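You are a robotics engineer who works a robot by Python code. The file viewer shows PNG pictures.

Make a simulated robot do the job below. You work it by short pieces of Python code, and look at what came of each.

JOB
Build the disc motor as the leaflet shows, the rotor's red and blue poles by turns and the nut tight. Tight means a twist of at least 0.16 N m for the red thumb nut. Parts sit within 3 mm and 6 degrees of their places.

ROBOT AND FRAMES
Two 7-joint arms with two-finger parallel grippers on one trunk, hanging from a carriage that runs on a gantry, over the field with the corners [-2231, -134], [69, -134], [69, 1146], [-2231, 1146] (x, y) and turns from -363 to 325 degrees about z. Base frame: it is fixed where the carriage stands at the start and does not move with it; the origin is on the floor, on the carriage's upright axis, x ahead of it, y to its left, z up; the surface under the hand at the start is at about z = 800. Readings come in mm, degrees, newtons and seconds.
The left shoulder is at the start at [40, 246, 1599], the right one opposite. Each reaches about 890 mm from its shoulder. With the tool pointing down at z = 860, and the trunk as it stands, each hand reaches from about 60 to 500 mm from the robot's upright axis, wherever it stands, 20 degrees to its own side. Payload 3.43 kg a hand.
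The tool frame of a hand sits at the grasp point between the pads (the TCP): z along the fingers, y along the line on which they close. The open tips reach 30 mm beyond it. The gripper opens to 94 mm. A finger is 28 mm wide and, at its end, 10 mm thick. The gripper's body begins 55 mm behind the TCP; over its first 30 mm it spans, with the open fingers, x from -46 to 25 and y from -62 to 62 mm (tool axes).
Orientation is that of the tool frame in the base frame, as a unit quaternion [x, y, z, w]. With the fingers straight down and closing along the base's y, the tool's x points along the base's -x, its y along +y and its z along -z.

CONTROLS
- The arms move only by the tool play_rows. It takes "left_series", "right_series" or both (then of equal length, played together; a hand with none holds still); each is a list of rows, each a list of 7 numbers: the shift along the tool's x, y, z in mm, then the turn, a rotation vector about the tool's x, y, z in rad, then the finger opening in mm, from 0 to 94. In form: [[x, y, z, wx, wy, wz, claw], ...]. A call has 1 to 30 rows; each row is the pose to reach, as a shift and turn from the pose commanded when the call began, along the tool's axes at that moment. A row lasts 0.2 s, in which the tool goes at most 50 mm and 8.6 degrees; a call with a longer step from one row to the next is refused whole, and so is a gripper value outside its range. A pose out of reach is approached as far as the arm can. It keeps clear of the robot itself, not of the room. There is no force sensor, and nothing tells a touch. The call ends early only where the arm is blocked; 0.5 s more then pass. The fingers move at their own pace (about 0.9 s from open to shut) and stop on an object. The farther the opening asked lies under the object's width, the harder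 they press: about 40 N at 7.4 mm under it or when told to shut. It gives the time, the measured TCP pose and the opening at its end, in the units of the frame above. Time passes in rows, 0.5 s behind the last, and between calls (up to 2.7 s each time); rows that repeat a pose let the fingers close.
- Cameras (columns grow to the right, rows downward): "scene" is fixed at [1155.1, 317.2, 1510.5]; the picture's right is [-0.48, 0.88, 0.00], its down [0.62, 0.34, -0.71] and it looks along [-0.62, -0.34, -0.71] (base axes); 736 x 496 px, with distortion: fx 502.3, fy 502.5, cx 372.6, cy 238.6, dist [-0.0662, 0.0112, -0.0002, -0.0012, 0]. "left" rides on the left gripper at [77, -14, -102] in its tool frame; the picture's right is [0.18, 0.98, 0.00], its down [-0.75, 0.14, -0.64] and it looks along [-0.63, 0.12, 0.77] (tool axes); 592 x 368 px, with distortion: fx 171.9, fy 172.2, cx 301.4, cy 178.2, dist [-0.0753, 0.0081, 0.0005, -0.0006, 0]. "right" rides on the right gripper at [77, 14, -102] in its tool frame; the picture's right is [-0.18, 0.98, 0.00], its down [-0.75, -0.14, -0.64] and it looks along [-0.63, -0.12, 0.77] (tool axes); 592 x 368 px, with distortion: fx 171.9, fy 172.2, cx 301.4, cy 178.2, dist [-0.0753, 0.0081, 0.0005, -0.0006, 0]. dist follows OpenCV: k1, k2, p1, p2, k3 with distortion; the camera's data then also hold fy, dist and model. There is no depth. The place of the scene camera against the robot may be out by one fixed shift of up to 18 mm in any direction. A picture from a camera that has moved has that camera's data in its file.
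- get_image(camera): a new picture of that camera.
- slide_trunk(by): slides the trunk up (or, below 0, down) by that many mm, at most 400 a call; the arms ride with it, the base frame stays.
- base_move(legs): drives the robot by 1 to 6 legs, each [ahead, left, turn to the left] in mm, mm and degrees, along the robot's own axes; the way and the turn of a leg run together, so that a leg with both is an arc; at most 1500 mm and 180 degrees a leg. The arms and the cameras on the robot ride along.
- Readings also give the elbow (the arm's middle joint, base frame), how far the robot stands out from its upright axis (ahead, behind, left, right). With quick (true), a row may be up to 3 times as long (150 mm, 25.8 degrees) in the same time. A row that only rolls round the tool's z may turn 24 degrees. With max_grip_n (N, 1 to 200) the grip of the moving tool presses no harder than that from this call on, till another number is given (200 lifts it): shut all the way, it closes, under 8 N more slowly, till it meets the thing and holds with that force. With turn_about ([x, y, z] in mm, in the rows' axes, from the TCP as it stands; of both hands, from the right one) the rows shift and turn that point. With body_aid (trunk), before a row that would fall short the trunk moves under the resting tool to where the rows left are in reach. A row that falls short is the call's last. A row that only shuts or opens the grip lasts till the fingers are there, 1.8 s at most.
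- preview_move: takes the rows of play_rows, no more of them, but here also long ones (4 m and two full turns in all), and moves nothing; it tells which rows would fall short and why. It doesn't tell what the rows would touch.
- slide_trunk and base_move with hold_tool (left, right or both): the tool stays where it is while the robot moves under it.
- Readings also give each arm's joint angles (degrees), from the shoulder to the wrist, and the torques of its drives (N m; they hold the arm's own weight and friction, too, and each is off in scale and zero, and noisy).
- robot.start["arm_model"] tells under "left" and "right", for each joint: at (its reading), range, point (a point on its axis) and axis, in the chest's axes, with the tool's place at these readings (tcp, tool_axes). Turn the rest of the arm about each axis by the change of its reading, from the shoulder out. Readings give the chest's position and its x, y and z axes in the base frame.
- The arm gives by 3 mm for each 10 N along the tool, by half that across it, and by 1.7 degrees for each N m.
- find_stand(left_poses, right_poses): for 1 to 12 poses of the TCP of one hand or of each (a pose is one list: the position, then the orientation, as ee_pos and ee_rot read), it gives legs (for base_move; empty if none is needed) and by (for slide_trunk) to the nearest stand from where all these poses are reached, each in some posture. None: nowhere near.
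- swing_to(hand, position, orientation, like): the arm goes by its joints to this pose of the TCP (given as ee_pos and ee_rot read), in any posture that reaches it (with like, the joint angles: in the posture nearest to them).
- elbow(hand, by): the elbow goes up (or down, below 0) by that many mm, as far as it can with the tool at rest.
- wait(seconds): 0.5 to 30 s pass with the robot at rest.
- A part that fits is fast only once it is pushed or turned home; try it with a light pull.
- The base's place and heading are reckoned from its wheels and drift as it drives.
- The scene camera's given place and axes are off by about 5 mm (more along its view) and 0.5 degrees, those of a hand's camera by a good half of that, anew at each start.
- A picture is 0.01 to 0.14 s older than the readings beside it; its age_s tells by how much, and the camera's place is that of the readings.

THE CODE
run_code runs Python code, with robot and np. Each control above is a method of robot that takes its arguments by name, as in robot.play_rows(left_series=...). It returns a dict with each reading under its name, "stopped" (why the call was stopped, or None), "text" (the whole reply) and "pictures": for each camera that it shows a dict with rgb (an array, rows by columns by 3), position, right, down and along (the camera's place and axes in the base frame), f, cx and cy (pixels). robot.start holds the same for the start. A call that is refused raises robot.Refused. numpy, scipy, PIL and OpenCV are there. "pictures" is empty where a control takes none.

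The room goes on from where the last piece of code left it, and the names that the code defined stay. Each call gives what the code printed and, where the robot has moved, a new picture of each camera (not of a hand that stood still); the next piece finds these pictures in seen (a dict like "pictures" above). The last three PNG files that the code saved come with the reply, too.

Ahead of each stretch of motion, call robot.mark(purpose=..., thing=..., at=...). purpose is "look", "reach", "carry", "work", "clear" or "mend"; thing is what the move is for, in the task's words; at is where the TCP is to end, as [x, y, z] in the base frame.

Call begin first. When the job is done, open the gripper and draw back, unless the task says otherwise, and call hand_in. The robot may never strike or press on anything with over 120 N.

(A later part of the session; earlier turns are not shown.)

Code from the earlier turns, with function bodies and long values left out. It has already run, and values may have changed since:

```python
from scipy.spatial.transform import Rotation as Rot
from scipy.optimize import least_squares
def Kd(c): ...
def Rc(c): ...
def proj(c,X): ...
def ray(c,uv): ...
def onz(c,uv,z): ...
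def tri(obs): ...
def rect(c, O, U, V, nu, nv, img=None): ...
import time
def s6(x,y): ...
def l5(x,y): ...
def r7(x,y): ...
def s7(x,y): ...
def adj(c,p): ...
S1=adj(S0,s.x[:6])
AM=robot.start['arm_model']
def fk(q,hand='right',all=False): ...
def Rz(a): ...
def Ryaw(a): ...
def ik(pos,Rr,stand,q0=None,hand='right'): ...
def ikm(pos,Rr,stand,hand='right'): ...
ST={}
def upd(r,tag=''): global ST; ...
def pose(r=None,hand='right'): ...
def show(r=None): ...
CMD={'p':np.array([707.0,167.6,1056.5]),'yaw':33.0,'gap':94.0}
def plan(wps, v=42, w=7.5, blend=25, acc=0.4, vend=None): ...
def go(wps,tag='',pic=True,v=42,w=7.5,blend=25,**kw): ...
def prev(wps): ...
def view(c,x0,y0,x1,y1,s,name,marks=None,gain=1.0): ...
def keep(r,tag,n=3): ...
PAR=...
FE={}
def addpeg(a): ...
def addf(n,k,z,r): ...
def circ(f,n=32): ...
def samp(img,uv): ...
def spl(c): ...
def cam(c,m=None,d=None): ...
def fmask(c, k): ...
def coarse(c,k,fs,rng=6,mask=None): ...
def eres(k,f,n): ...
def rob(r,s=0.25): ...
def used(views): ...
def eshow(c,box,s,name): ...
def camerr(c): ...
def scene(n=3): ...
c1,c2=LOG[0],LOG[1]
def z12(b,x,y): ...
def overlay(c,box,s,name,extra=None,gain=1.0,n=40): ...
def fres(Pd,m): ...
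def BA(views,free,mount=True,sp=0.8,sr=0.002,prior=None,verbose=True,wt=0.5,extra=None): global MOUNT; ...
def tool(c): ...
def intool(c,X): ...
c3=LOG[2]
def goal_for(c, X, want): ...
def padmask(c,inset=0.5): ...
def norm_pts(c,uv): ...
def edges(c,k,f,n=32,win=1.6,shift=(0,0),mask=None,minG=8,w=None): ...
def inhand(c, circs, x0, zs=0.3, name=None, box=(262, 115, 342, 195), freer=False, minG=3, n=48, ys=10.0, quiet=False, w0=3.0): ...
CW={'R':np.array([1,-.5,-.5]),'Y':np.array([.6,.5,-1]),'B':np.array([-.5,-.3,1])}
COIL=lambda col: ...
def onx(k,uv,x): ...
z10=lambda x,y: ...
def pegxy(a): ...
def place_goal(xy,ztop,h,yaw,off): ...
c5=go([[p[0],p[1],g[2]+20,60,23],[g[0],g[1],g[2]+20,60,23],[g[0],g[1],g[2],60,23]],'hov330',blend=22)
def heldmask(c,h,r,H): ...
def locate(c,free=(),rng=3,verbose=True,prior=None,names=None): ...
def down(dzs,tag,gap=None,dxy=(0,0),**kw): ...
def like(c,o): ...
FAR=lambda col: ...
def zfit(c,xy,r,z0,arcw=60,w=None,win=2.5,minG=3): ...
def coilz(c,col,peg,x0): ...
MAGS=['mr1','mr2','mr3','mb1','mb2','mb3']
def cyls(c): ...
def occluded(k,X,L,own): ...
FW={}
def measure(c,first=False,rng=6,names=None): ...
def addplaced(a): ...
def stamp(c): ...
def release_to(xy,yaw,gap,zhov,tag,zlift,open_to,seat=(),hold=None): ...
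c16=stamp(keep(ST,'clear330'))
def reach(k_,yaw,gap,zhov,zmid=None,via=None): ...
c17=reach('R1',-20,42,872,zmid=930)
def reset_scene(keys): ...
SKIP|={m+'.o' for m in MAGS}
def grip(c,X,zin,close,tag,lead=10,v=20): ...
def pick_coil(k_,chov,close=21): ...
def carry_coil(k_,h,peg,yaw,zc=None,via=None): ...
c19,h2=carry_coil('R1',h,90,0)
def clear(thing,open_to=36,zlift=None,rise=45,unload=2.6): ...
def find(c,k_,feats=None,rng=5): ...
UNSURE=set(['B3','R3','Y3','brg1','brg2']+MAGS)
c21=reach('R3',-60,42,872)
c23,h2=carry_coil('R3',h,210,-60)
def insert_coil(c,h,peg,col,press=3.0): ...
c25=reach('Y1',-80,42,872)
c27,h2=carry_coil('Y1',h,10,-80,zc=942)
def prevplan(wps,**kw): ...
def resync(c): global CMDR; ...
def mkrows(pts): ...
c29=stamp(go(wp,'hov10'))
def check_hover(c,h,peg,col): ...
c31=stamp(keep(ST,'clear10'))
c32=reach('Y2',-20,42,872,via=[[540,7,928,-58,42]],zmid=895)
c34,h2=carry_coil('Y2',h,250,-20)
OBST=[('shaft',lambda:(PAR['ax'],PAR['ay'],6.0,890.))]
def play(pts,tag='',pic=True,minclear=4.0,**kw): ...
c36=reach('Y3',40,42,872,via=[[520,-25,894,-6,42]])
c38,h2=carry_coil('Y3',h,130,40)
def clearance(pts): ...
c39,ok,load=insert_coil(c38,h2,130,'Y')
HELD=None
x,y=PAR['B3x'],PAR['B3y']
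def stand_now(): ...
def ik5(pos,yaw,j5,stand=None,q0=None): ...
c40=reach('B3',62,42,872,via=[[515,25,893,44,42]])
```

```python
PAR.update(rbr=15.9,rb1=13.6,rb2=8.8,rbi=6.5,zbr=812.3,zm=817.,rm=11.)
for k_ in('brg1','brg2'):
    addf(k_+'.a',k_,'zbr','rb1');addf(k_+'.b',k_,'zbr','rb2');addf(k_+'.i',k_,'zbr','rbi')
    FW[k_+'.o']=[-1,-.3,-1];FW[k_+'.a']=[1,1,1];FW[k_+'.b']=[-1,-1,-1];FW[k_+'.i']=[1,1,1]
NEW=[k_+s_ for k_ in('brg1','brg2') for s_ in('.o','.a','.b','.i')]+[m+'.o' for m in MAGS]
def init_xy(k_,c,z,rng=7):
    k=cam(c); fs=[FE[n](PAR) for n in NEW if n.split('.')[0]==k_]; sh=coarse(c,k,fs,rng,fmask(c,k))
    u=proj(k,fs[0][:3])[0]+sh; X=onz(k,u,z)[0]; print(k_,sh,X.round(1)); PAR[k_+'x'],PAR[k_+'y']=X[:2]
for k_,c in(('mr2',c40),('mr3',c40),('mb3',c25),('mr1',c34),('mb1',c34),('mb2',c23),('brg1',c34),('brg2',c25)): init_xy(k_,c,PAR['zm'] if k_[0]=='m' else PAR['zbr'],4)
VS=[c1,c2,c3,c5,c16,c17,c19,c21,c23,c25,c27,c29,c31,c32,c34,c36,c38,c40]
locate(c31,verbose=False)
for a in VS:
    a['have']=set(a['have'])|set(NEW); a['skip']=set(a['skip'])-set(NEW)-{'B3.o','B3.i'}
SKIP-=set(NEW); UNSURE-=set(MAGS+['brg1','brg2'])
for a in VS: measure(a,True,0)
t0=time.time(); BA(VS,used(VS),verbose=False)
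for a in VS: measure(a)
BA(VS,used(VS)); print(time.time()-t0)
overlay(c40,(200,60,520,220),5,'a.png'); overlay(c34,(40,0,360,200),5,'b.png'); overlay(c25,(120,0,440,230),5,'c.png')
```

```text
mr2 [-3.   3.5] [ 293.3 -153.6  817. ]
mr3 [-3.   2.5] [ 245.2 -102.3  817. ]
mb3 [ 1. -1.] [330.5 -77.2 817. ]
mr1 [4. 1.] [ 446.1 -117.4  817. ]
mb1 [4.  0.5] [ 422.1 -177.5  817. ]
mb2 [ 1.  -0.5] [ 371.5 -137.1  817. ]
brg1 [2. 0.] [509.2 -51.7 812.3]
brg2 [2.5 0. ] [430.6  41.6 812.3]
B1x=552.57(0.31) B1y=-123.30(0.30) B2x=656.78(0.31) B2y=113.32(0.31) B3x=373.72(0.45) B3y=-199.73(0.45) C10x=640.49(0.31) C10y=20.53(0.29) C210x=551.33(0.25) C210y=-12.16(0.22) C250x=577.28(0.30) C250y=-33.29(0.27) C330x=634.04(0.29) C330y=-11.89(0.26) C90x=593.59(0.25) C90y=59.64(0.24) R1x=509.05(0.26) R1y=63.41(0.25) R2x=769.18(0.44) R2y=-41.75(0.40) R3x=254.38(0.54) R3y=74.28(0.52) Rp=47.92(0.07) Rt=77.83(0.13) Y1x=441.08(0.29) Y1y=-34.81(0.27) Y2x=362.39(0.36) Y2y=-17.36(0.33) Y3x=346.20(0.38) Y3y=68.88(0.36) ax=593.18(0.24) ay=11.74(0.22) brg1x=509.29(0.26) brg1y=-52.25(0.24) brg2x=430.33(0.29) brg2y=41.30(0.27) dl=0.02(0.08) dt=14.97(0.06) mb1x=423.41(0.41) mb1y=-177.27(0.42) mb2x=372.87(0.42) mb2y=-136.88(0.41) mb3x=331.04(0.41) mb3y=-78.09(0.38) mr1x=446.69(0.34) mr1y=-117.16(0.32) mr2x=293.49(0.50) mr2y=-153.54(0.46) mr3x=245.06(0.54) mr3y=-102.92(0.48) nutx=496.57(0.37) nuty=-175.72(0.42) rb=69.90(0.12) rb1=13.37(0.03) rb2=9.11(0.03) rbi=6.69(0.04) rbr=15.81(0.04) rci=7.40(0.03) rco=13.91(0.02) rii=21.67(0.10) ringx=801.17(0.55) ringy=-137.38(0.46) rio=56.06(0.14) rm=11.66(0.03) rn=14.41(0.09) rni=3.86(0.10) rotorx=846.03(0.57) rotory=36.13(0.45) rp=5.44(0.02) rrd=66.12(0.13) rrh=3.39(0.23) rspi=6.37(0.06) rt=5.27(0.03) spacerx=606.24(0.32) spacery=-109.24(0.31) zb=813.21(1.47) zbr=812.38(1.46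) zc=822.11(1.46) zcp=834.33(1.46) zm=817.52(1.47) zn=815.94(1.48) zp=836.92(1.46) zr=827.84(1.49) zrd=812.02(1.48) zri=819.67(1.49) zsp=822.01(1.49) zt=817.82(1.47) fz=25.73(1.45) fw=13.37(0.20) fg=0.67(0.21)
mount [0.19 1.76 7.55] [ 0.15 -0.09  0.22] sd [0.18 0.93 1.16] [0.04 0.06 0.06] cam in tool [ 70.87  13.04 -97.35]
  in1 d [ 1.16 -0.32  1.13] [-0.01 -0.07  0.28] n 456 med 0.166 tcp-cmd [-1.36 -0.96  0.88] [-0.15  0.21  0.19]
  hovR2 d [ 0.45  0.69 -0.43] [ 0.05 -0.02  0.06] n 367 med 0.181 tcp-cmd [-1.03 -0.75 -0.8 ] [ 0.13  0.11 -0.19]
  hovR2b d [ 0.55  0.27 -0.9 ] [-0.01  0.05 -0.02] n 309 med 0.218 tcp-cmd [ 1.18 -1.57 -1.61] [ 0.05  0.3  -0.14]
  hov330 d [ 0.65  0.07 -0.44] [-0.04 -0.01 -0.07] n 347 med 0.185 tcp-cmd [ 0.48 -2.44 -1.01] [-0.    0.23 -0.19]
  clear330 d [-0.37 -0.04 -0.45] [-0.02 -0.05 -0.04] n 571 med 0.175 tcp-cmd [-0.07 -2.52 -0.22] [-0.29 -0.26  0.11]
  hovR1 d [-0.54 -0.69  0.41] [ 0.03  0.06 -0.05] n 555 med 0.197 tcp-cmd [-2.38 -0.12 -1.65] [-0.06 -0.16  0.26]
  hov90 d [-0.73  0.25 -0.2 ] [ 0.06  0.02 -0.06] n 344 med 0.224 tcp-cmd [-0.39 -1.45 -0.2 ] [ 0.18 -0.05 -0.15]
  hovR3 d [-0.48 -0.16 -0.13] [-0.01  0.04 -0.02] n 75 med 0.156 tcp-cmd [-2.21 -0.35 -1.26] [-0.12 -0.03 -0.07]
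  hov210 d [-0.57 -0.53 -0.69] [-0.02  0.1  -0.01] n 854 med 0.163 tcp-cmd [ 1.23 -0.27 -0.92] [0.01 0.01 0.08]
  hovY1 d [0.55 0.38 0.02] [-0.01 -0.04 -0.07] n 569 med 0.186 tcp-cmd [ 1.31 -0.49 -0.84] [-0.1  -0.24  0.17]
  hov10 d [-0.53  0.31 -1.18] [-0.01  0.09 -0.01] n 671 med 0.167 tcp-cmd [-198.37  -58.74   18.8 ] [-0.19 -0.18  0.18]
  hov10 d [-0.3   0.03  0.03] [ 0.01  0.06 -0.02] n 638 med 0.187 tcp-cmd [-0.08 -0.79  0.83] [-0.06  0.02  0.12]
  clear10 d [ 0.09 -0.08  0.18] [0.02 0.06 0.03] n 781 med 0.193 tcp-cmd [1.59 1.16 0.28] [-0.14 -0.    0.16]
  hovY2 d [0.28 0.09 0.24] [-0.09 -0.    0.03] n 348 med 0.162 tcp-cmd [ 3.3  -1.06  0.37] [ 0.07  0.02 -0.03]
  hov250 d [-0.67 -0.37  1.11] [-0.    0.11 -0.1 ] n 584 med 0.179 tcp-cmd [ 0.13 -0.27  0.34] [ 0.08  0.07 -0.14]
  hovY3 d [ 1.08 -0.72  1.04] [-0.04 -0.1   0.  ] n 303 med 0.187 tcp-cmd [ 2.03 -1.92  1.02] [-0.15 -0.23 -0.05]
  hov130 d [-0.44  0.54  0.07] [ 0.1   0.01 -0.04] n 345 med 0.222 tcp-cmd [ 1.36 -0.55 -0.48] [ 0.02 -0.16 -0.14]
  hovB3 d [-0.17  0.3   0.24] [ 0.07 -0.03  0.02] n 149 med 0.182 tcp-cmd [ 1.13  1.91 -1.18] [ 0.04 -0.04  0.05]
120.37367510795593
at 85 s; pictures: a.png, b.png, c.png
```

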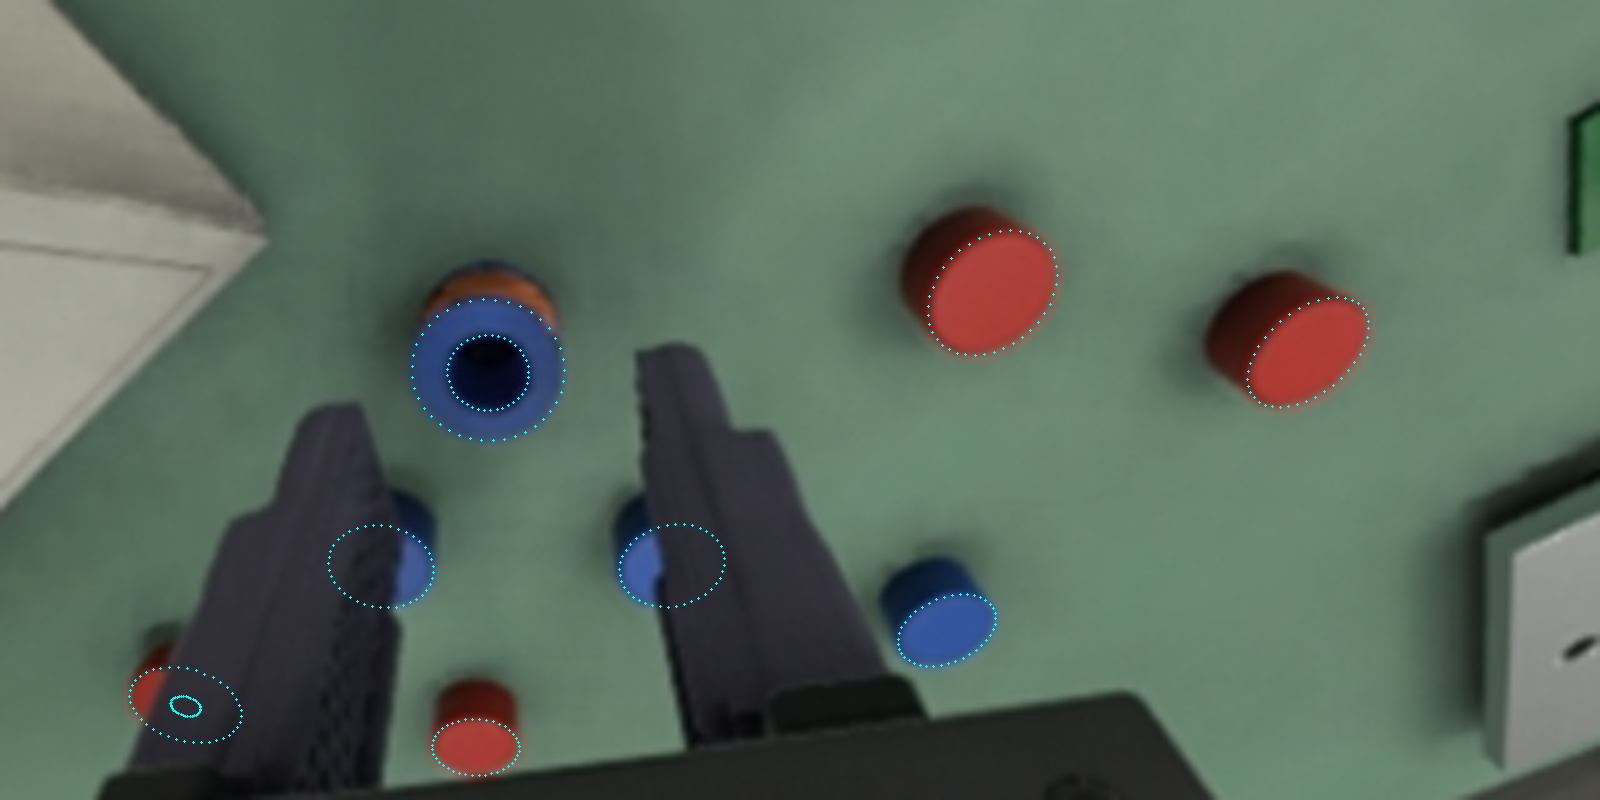

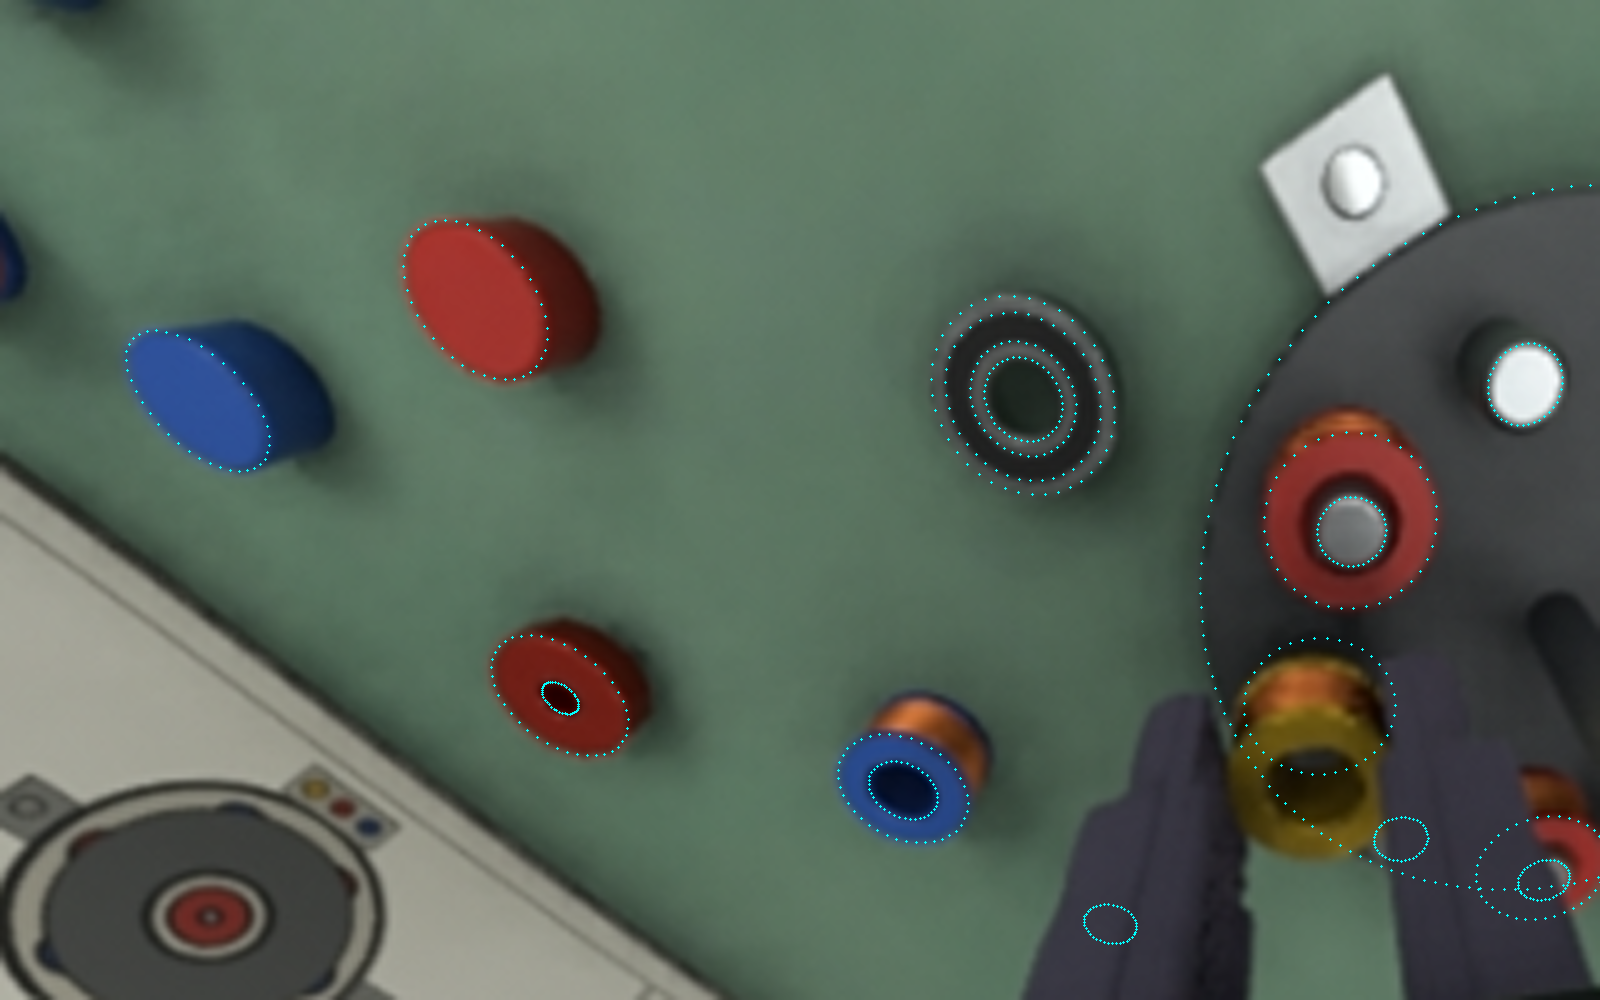

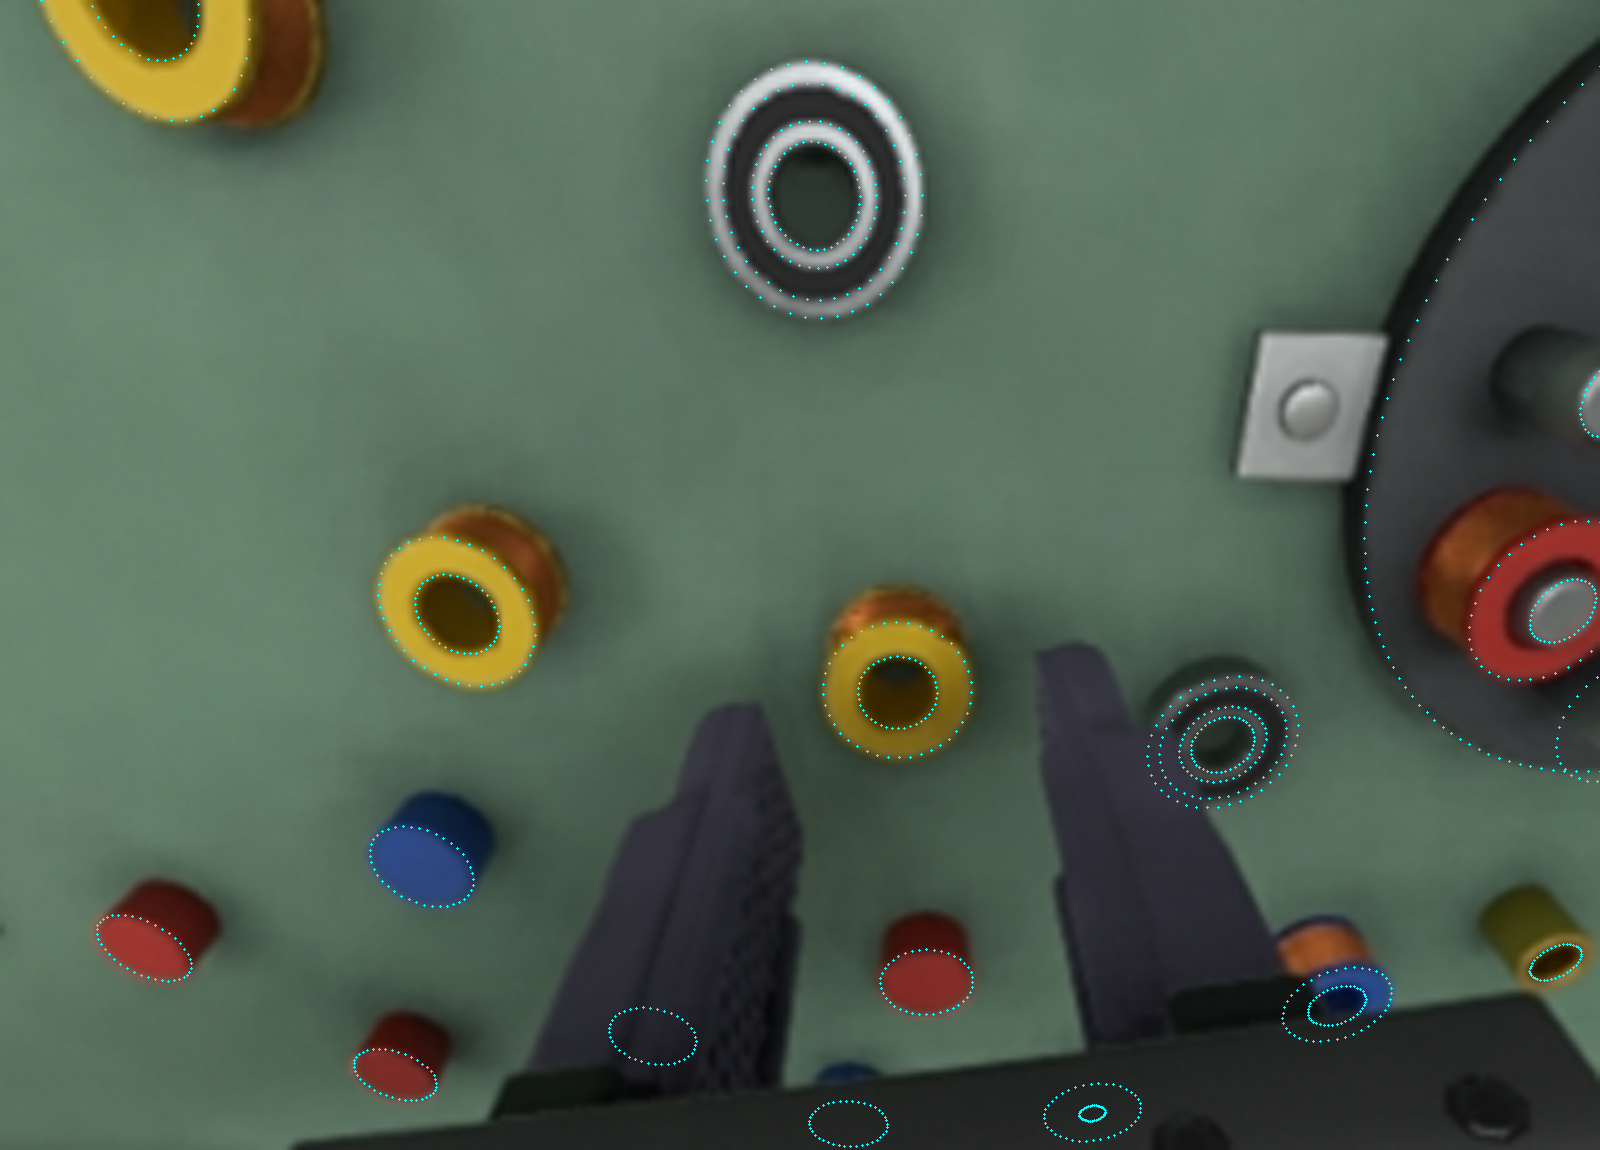

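```python
ZT=802.3; PAR['zs']=888.9
c41,h=pick_coil('B3',c40); HELD=(14,37,27)
c42,h2=carry_coil('B3',h,170,80)
```

```text
gripB3 t 86.9 cmd [ 372.6 -201.6  839.8] 62.0 err [1.8 1.3 0.4] [ 0.06 -0.1   0.01] gap 27.0 q [-36, 55, -27, 88, -21, -25, 38] tq [-3.29, 9.28, 3.1, 1.86, -0.07, 0.17, 0.27] cz 1535.9

  gripB3 d [ 0.61  0.99 -0.09] [-0.01 -0.08  0.02] n 63 med 0.201 tcp-cmd [ 1.44  1.   -0.45] [ 0.07 -0.18 -0.08]
expected [-0.63  0.74 17.23]
in hand [-2.200e-01  1.000e-02  1.722e+01] dr [ 0.05 -0.04] n [24, 14] med [0.42, 0.73]
hov170 t 89.6 cmd [545.   20.3 878.2] 80.0 err [ 0.8 -0.4  1.1] [-0.06  0.25 -0.07] gap 26.9 q [6, 40, -32, 76, -54, -42, 32] tq [7.21, 7.88, 4.95, 4.25, 0.06, 0.09, 0.21] cz 1536.0

  hov170 d [ 0.5  -0.79 -0.8 ] [ 0.03  0.01 -0.04] n 508 med 0.162 tcp-cmd [ 0.49 -1.25  0.09] [-0.09  0.13 -0.16]
in hand [-1.04 -0.03 17.22] dr [ 0.01 -0.01] n [36, 8] med [0.3, 0.42]
peg in tool [-1.13 -0.44 41.41]
at 90 s; pictures: scene, right, a.png, b.png, c.png
```

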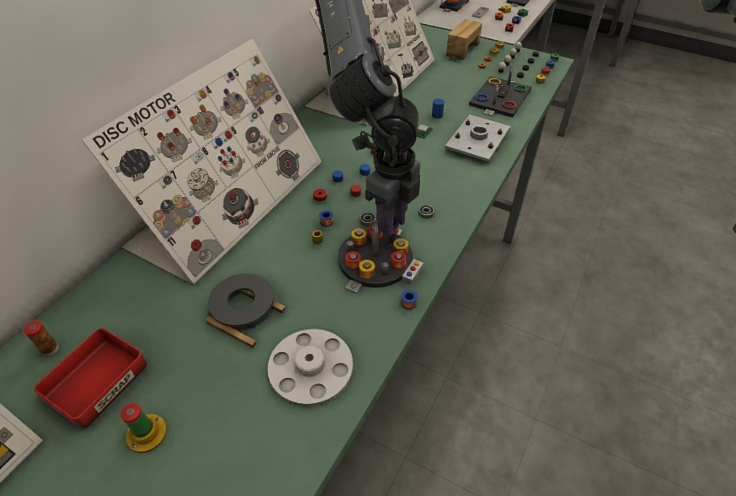

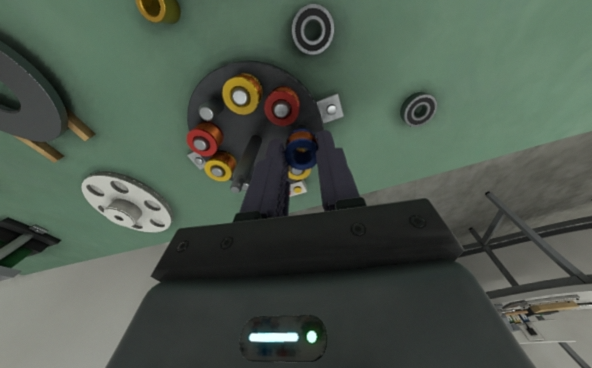

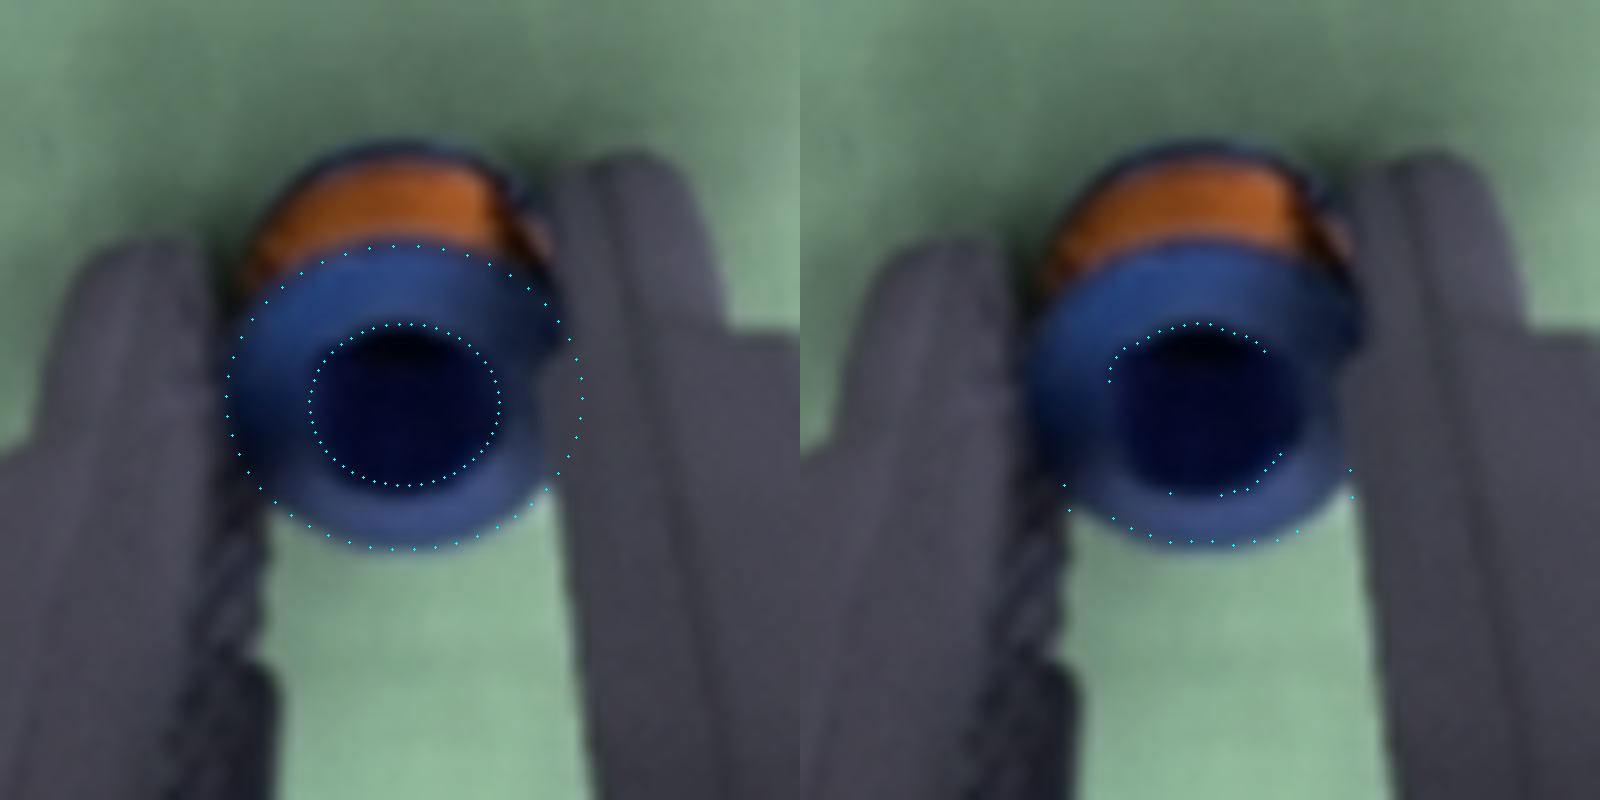

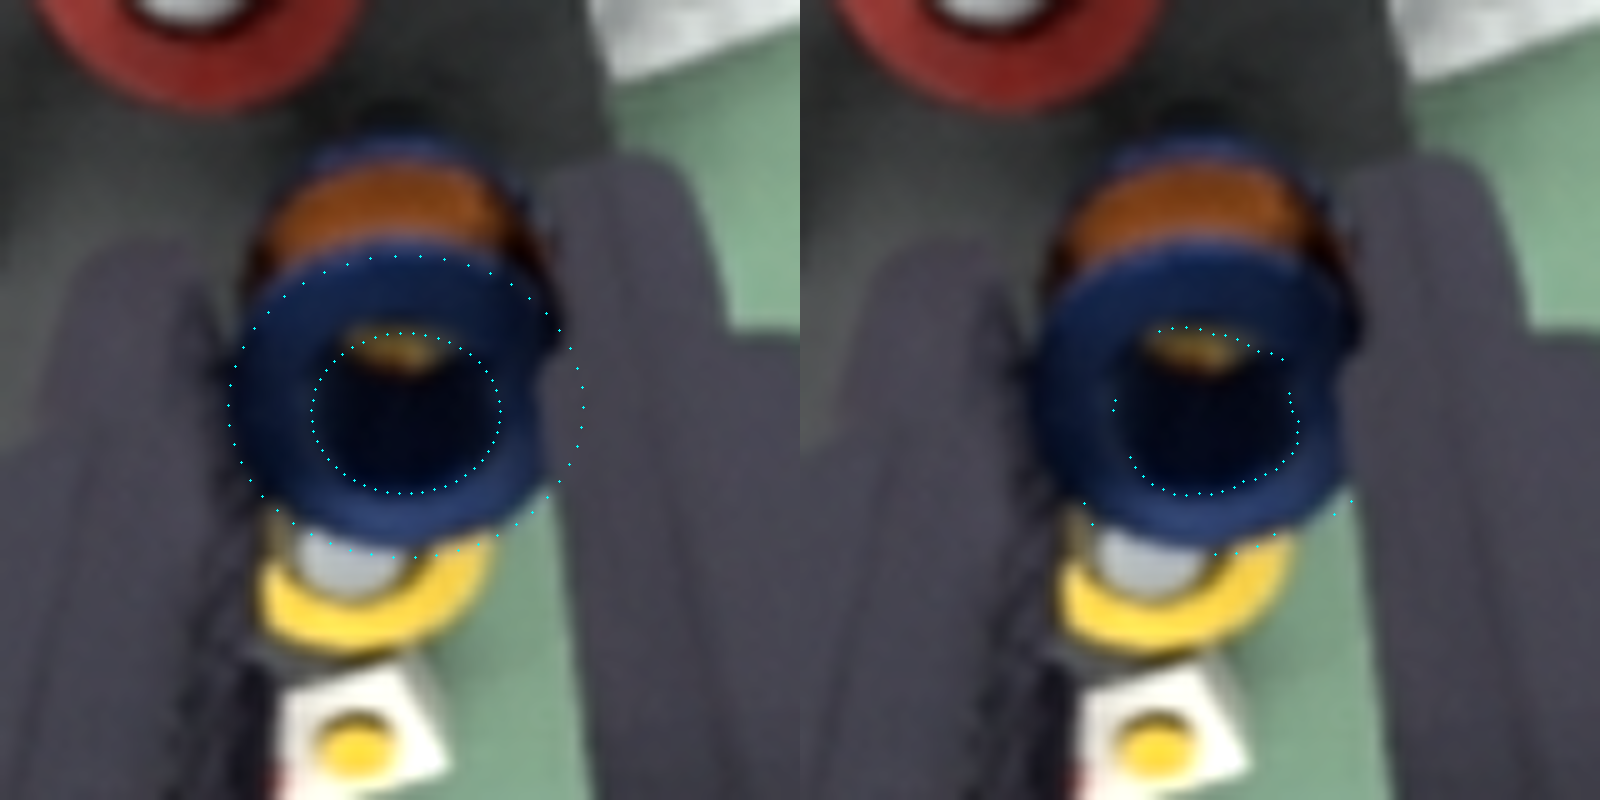

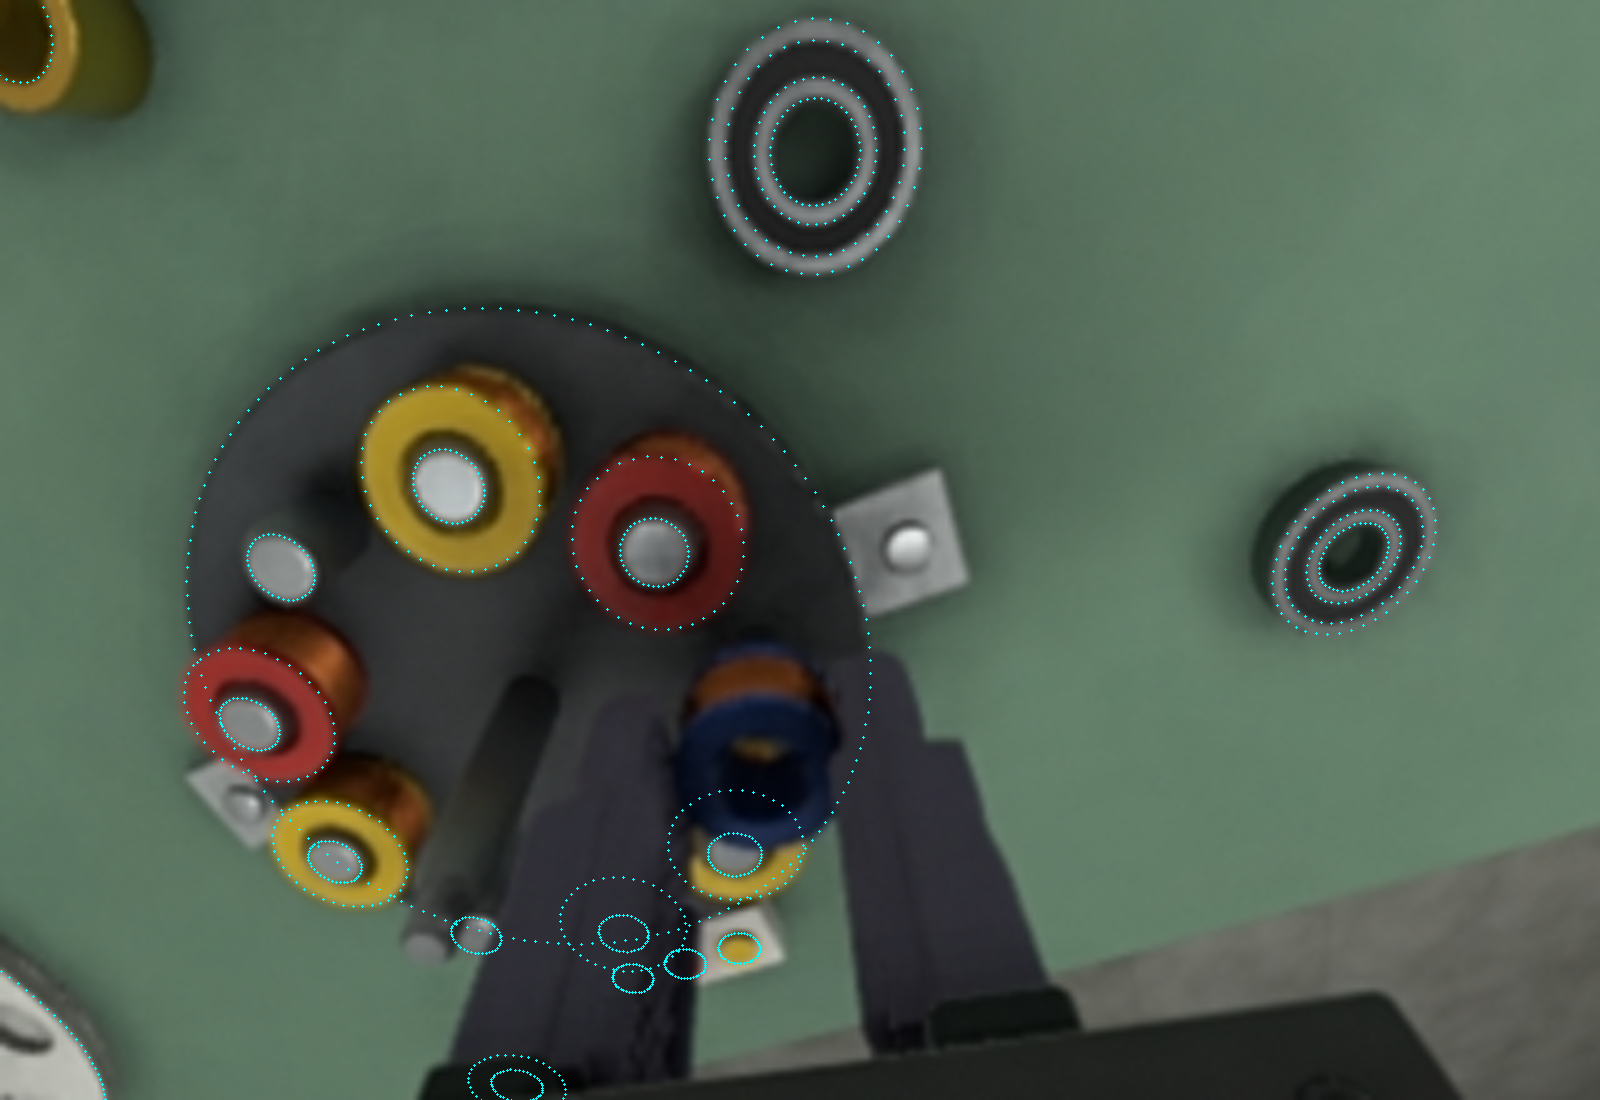

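```python
COIL=lambda col:[(0,PAR['rci'],None,CW[col] if col!='B' else [0.2,0.5,1]),(0,PAR['rco'],[(110,250)],-CW[col] if col!='B' else None)]
FAR=lambda col:COIL(col)[1:]
inhand(c41,COIL('B'),h,0.2,ys=0.4); inhand(c42,COIL('B'),h,0.2,ys=0.4)
h2[0]=-0.55
c43,ok,load=insert_coil(c42,h2,170,'B'); print(ok)
assert ok
HELD=None
clear('blue coil',unload=load-0.4); addplaced(170)
robot.mark(purpose='reach',thing='blue coil',at=[PAR['B1x'],PAR['B1y'],840])
c44=reach('B1',20,42,872,via=[[538,-40,893,58,42]])
find(c44,'B1')
c45,h=pick_coil('B1',c44); HELD=(14,37,27)
c46,h2=carry_coil('B1',h,290,20)
```

```text
in hand [-0.72  0.26 17.23] dr [ 0.08 -0.06] n [41, 16] med [0.29, 0.29]
in hand [-1.05  0.27 17.24] dr [ 0.   -0.07] n [32, 14] med [0.15, 0.58]
correction [ 0.5   0.49 -2.49]
seat170 t 91.0 cmd [545.5  20.8 849.3] 80.0 err [ 1.6 -0.5  2.8] [-0.07  0.09 -0.14] gap 26.9 q [8, 38, -34, 69, -49, -40, 28] tq [7.55, 6.26, 4.37, 3.2, 0.64, 0.26, 0.16] cz 1536.1

  seat170 d [-0.22 -0.31  0.03] [ 0.03 -0.07 -0.  ] n 541 med 0.164 tcp-cmd [ 0.69 -0.97  2.01] [-0.08  0.15 -0.22]
peg in tool [-0.19  0.16 14.34] held [-0.55 -0.03 17.22]
seat170 coil top in tool 16.83, peg proud 2.49
load mm 1.92
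True
clear t 92.7 cmd [545.5  20.8 894.3] 80.0 err [ 0.7 -0.2  2.6] [-0.07  0.09 -0.14] gap 35.6 q [6, 41, -30, 79, -58, -43, 36] tq [7.65, 7.39, 4.63, 4.4, -0.09, 0.09, 0.23] cz 1535.9
hovB1 t 95.3 cmd [ 551.6 -122.8  871.4] 20.0 err [ 1.5 -1.5  0.5] [0.11 0.02 0.28] gap 41.7 q [-12, 43, -9, 73, -52, -36, 72] tq [3.13, 11.38, 4.7, 3.76, 0.09, 0.09, 0.17] cz 1536.0
B1x=552.65(0.21) B1y=-123.67(0.21) brg1x=509.43(0.13) brg1y=-52.34(0.14) nutx=496.89(0.23) nuty=-176.07(0.25) spacerx=606.22(0.26) spacery=-109.66(0.24)
  hovB1 d [ 0.44  1.35 -0.74] [ 0.12  0.01 -0.01] n 431 med 0.169 tcp-cmd [ 1.58 -0.31 -0.7 ] [0.36 0.11 0.17]
B1 {'B1.o': 32, 'B1.i': 20} moved [ 0.08 -0.37] in tool [ 0.68 -0.67 48.59]
med 0.21
gripB1 t 97.9 cmd [ 551.1 -123.5  839.3] 20.0 err [1.8 0.6 0.5] [0.23 0.04 0.28] gap 26.7 q [-9, 41, -12, 66, -47, -34, 66] tq [3.85, 10.52, 4.32, 3.24, -0.01, 0.27, 0.14] cz 1535.9

  gripB1 d [0.35 0.2  0.44] [ 0.09 -0.04 -0.04] n 297 med 0.184 tcp-cmd [ 1.01 -0.57 -0.14] [0.33 0.12 0.3 ]
expected [-0.62  0.05 17.06]
in hand [-5.400e-01 -1.000e-02  1.705e+01] dr [-0.07  0.03] n [44, 16] med [0.36, 0.13]
hov290 t 99.7 cmd [608.1 -33.  878.1] 20.0 err [ 1.8 -0.3  1.6] [0.23 0.04 0.28] gap 26.7 q [5, 36, -14, 64, -56, -44, 72] tq [7.91, 8.61, 4.78, 5.14, 0.07, 0.13, 0.19] cz 1536.0

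  hov290 d [-0.12  0.62  1.21] [-0.02  0.03  0.02] n 421 med 0.22 tcp-cmd [ 2.14 -0.4   0.78] [0.24 0.02 0.3 ]
in hand [-0.54 -0.1  17.05] dr [-0.01 -0.01] n [40, 15] med [0.43, 0.1]
peg in tool [ 0.61  0.13 41.93]
at 100 s; pictures: scene, right, a.png, b.png, c.png
```

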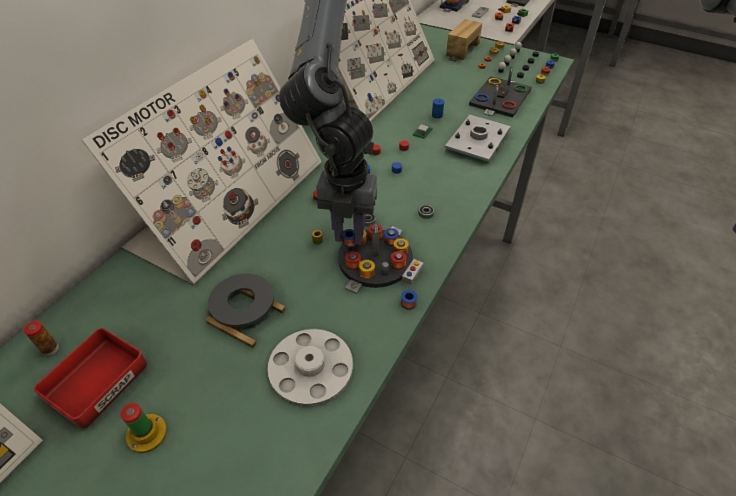

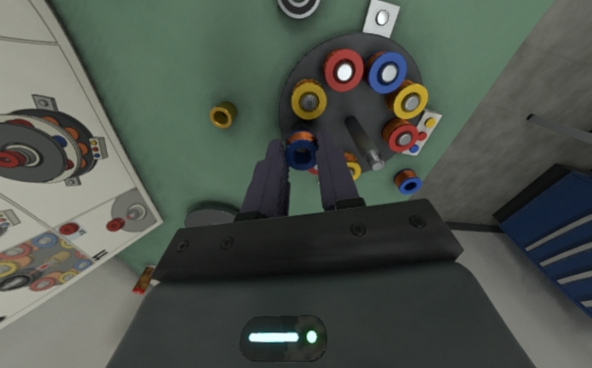

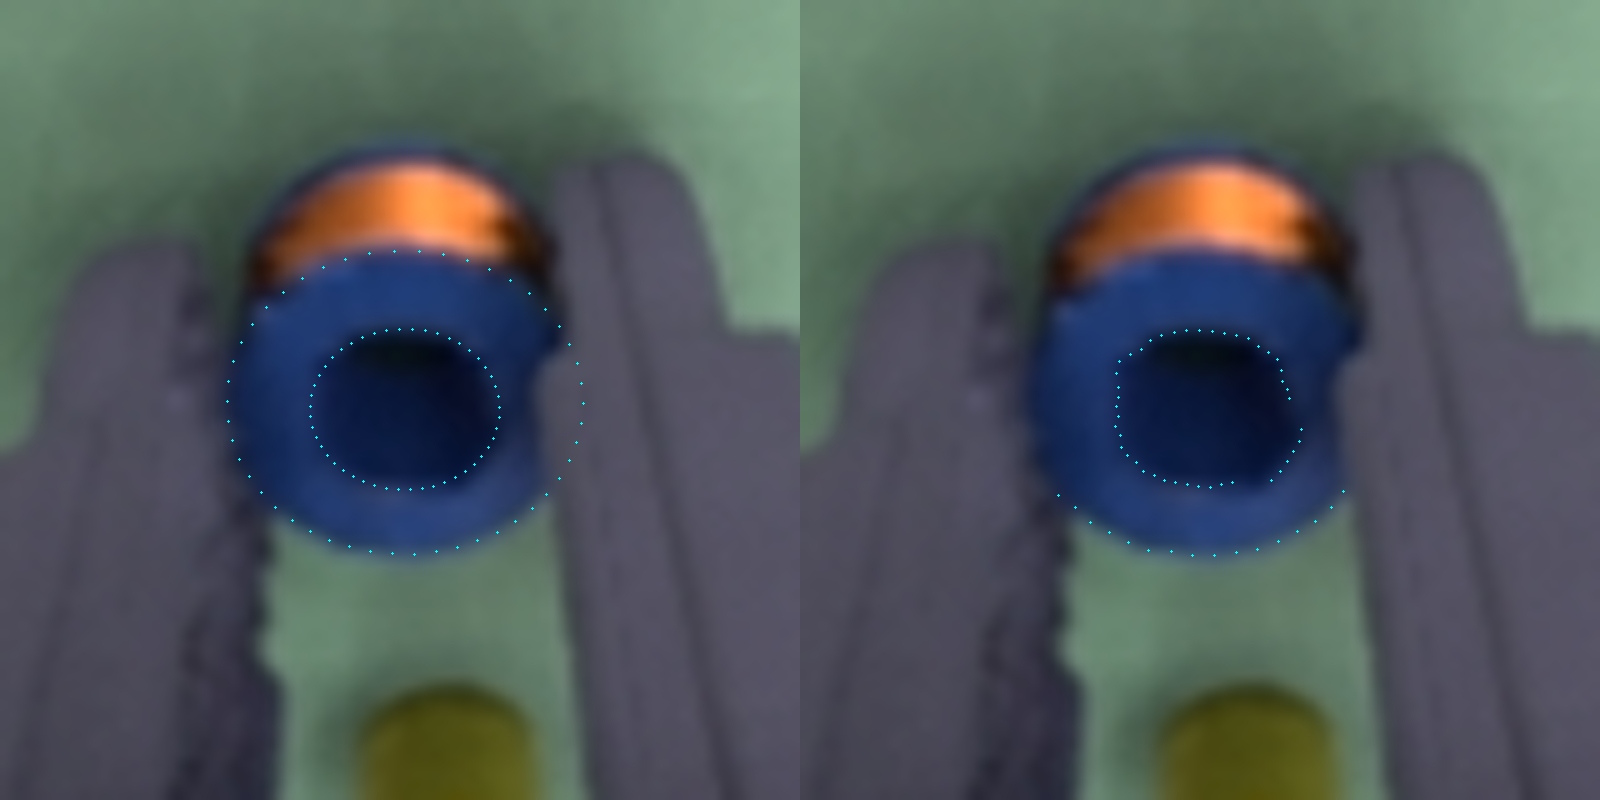

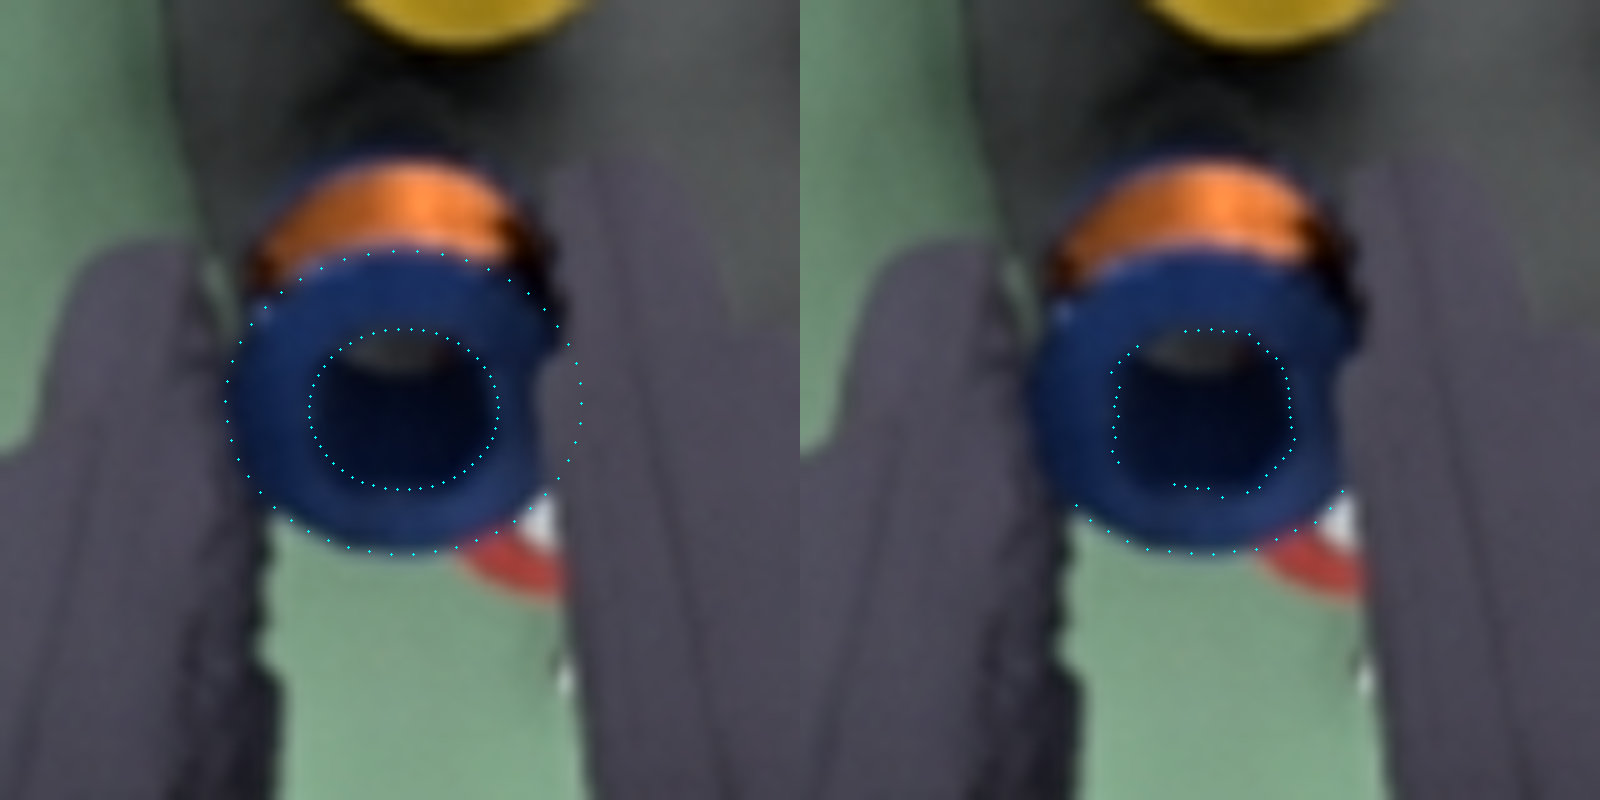

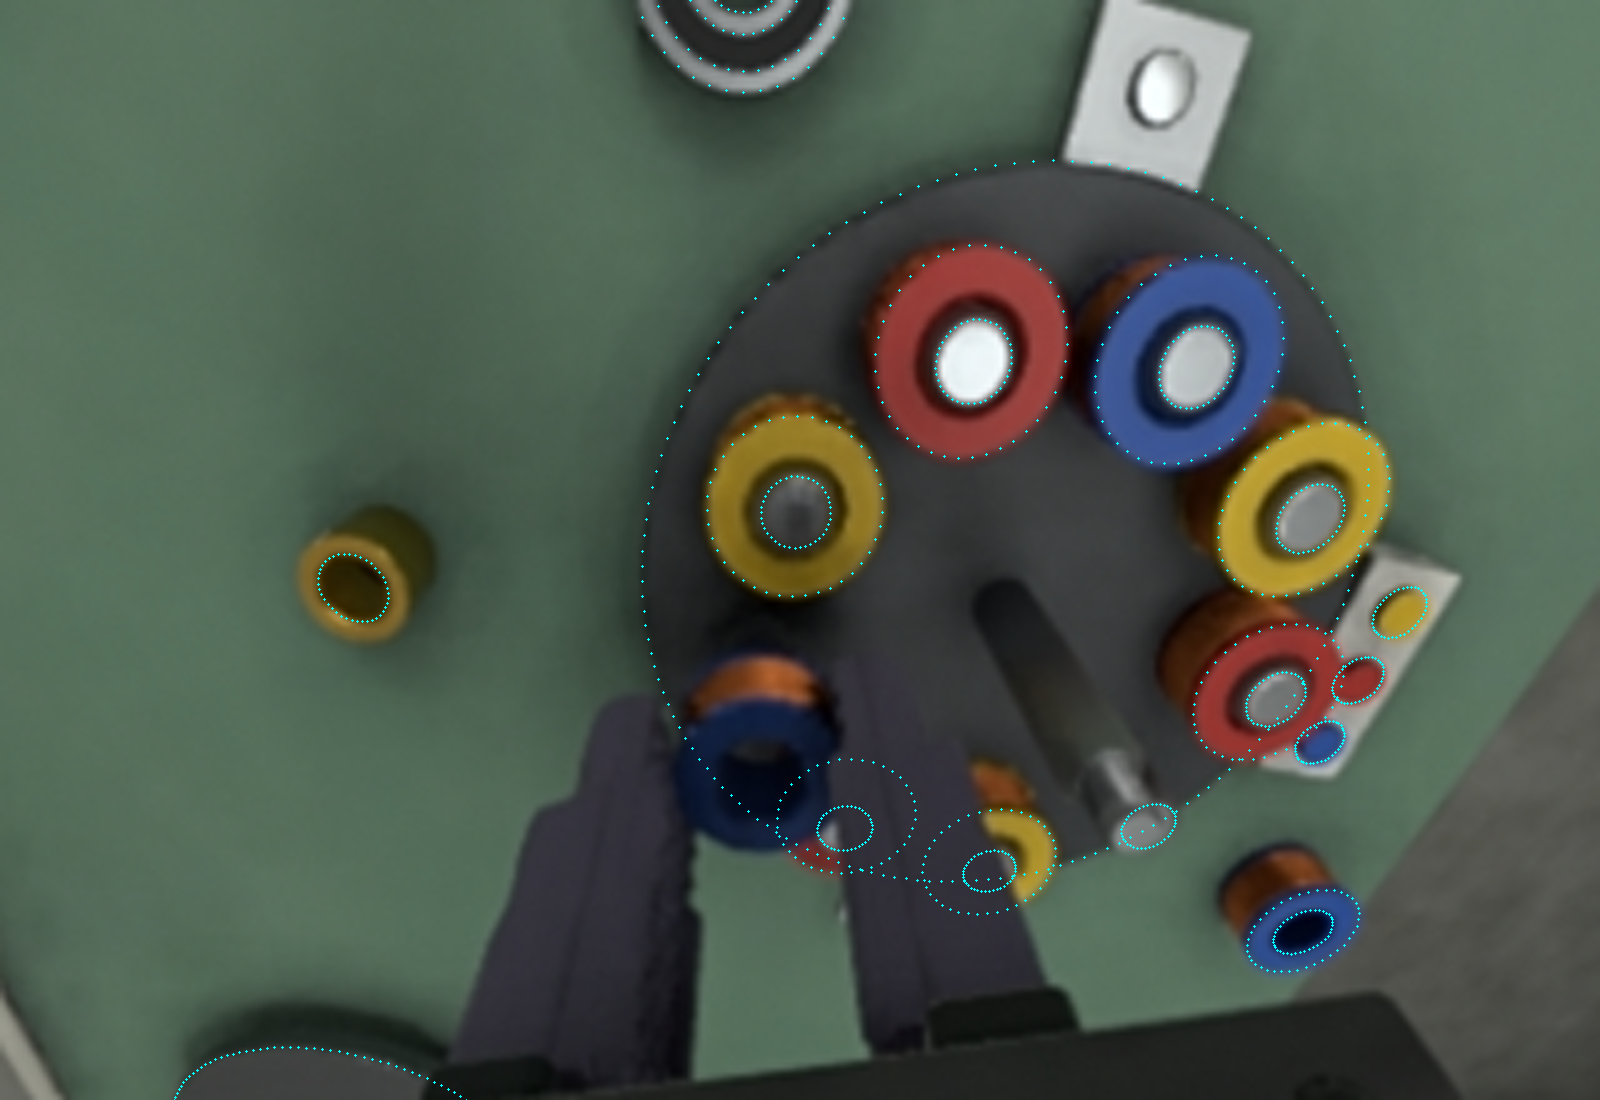

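```python
c47,ok,load=insert_coil(c46,h2,290,'B'); print(ok)
assert ok
HELD=None
clear('blue coil',unload=load-0.4,zlift=928); addplaced(290)
x,y=PAR['B2x'],PAR['B2y']
prev([[x,y,900,-40,42],[x,y,872,-40,42],[x,y,838,-40,42],[x,y,897,-40,42],[624,48,897,-40,21],[624,48,848,-40,21]])
```

```text
correction [-1.16 -0.18 -3.18]
seat290 t 101.2 cmd [606.9 -33.1 848.4] 20.0 err [ 2.2 -0.9  4.4] [0.23 0.04 0.28] gap 26.7 q [7, 34, -17, 57, -50, -42, 67] tq [7.58, 8.55, 3.12, 2.85, -0.03, 0.15, 0.1] cz 1536.0

  seat290 d [-0.14 -0.   -0.17] [-0.02  0.04 -0.05] n 343 med 0.231 tcp-cmd [ 1.35 -0.71  3.4 ] [0.29 0.16 0.26]
peg in tool [-1.45 -0.02 14.87] held [-0.54 -0.1  17.05]
seat290 coil top in tool 17.73, peg proud 2.86
load mm 2.62
True
clear t 103.5 cmd [606.9 -33.1 928. ] 20.0 err [ 1.4 -1.2  1.4] [ 0.15 -0.21  0.28] gap 35.5 q [2, 38, -8, 74, -67, -48, 82] tq [7.53, 9.31, 4.59, 4.39, -0.14, 0.14, 0.21] cz 1535.9
every row is in reach
at 103 s; pictures: scene, right, a.png
```

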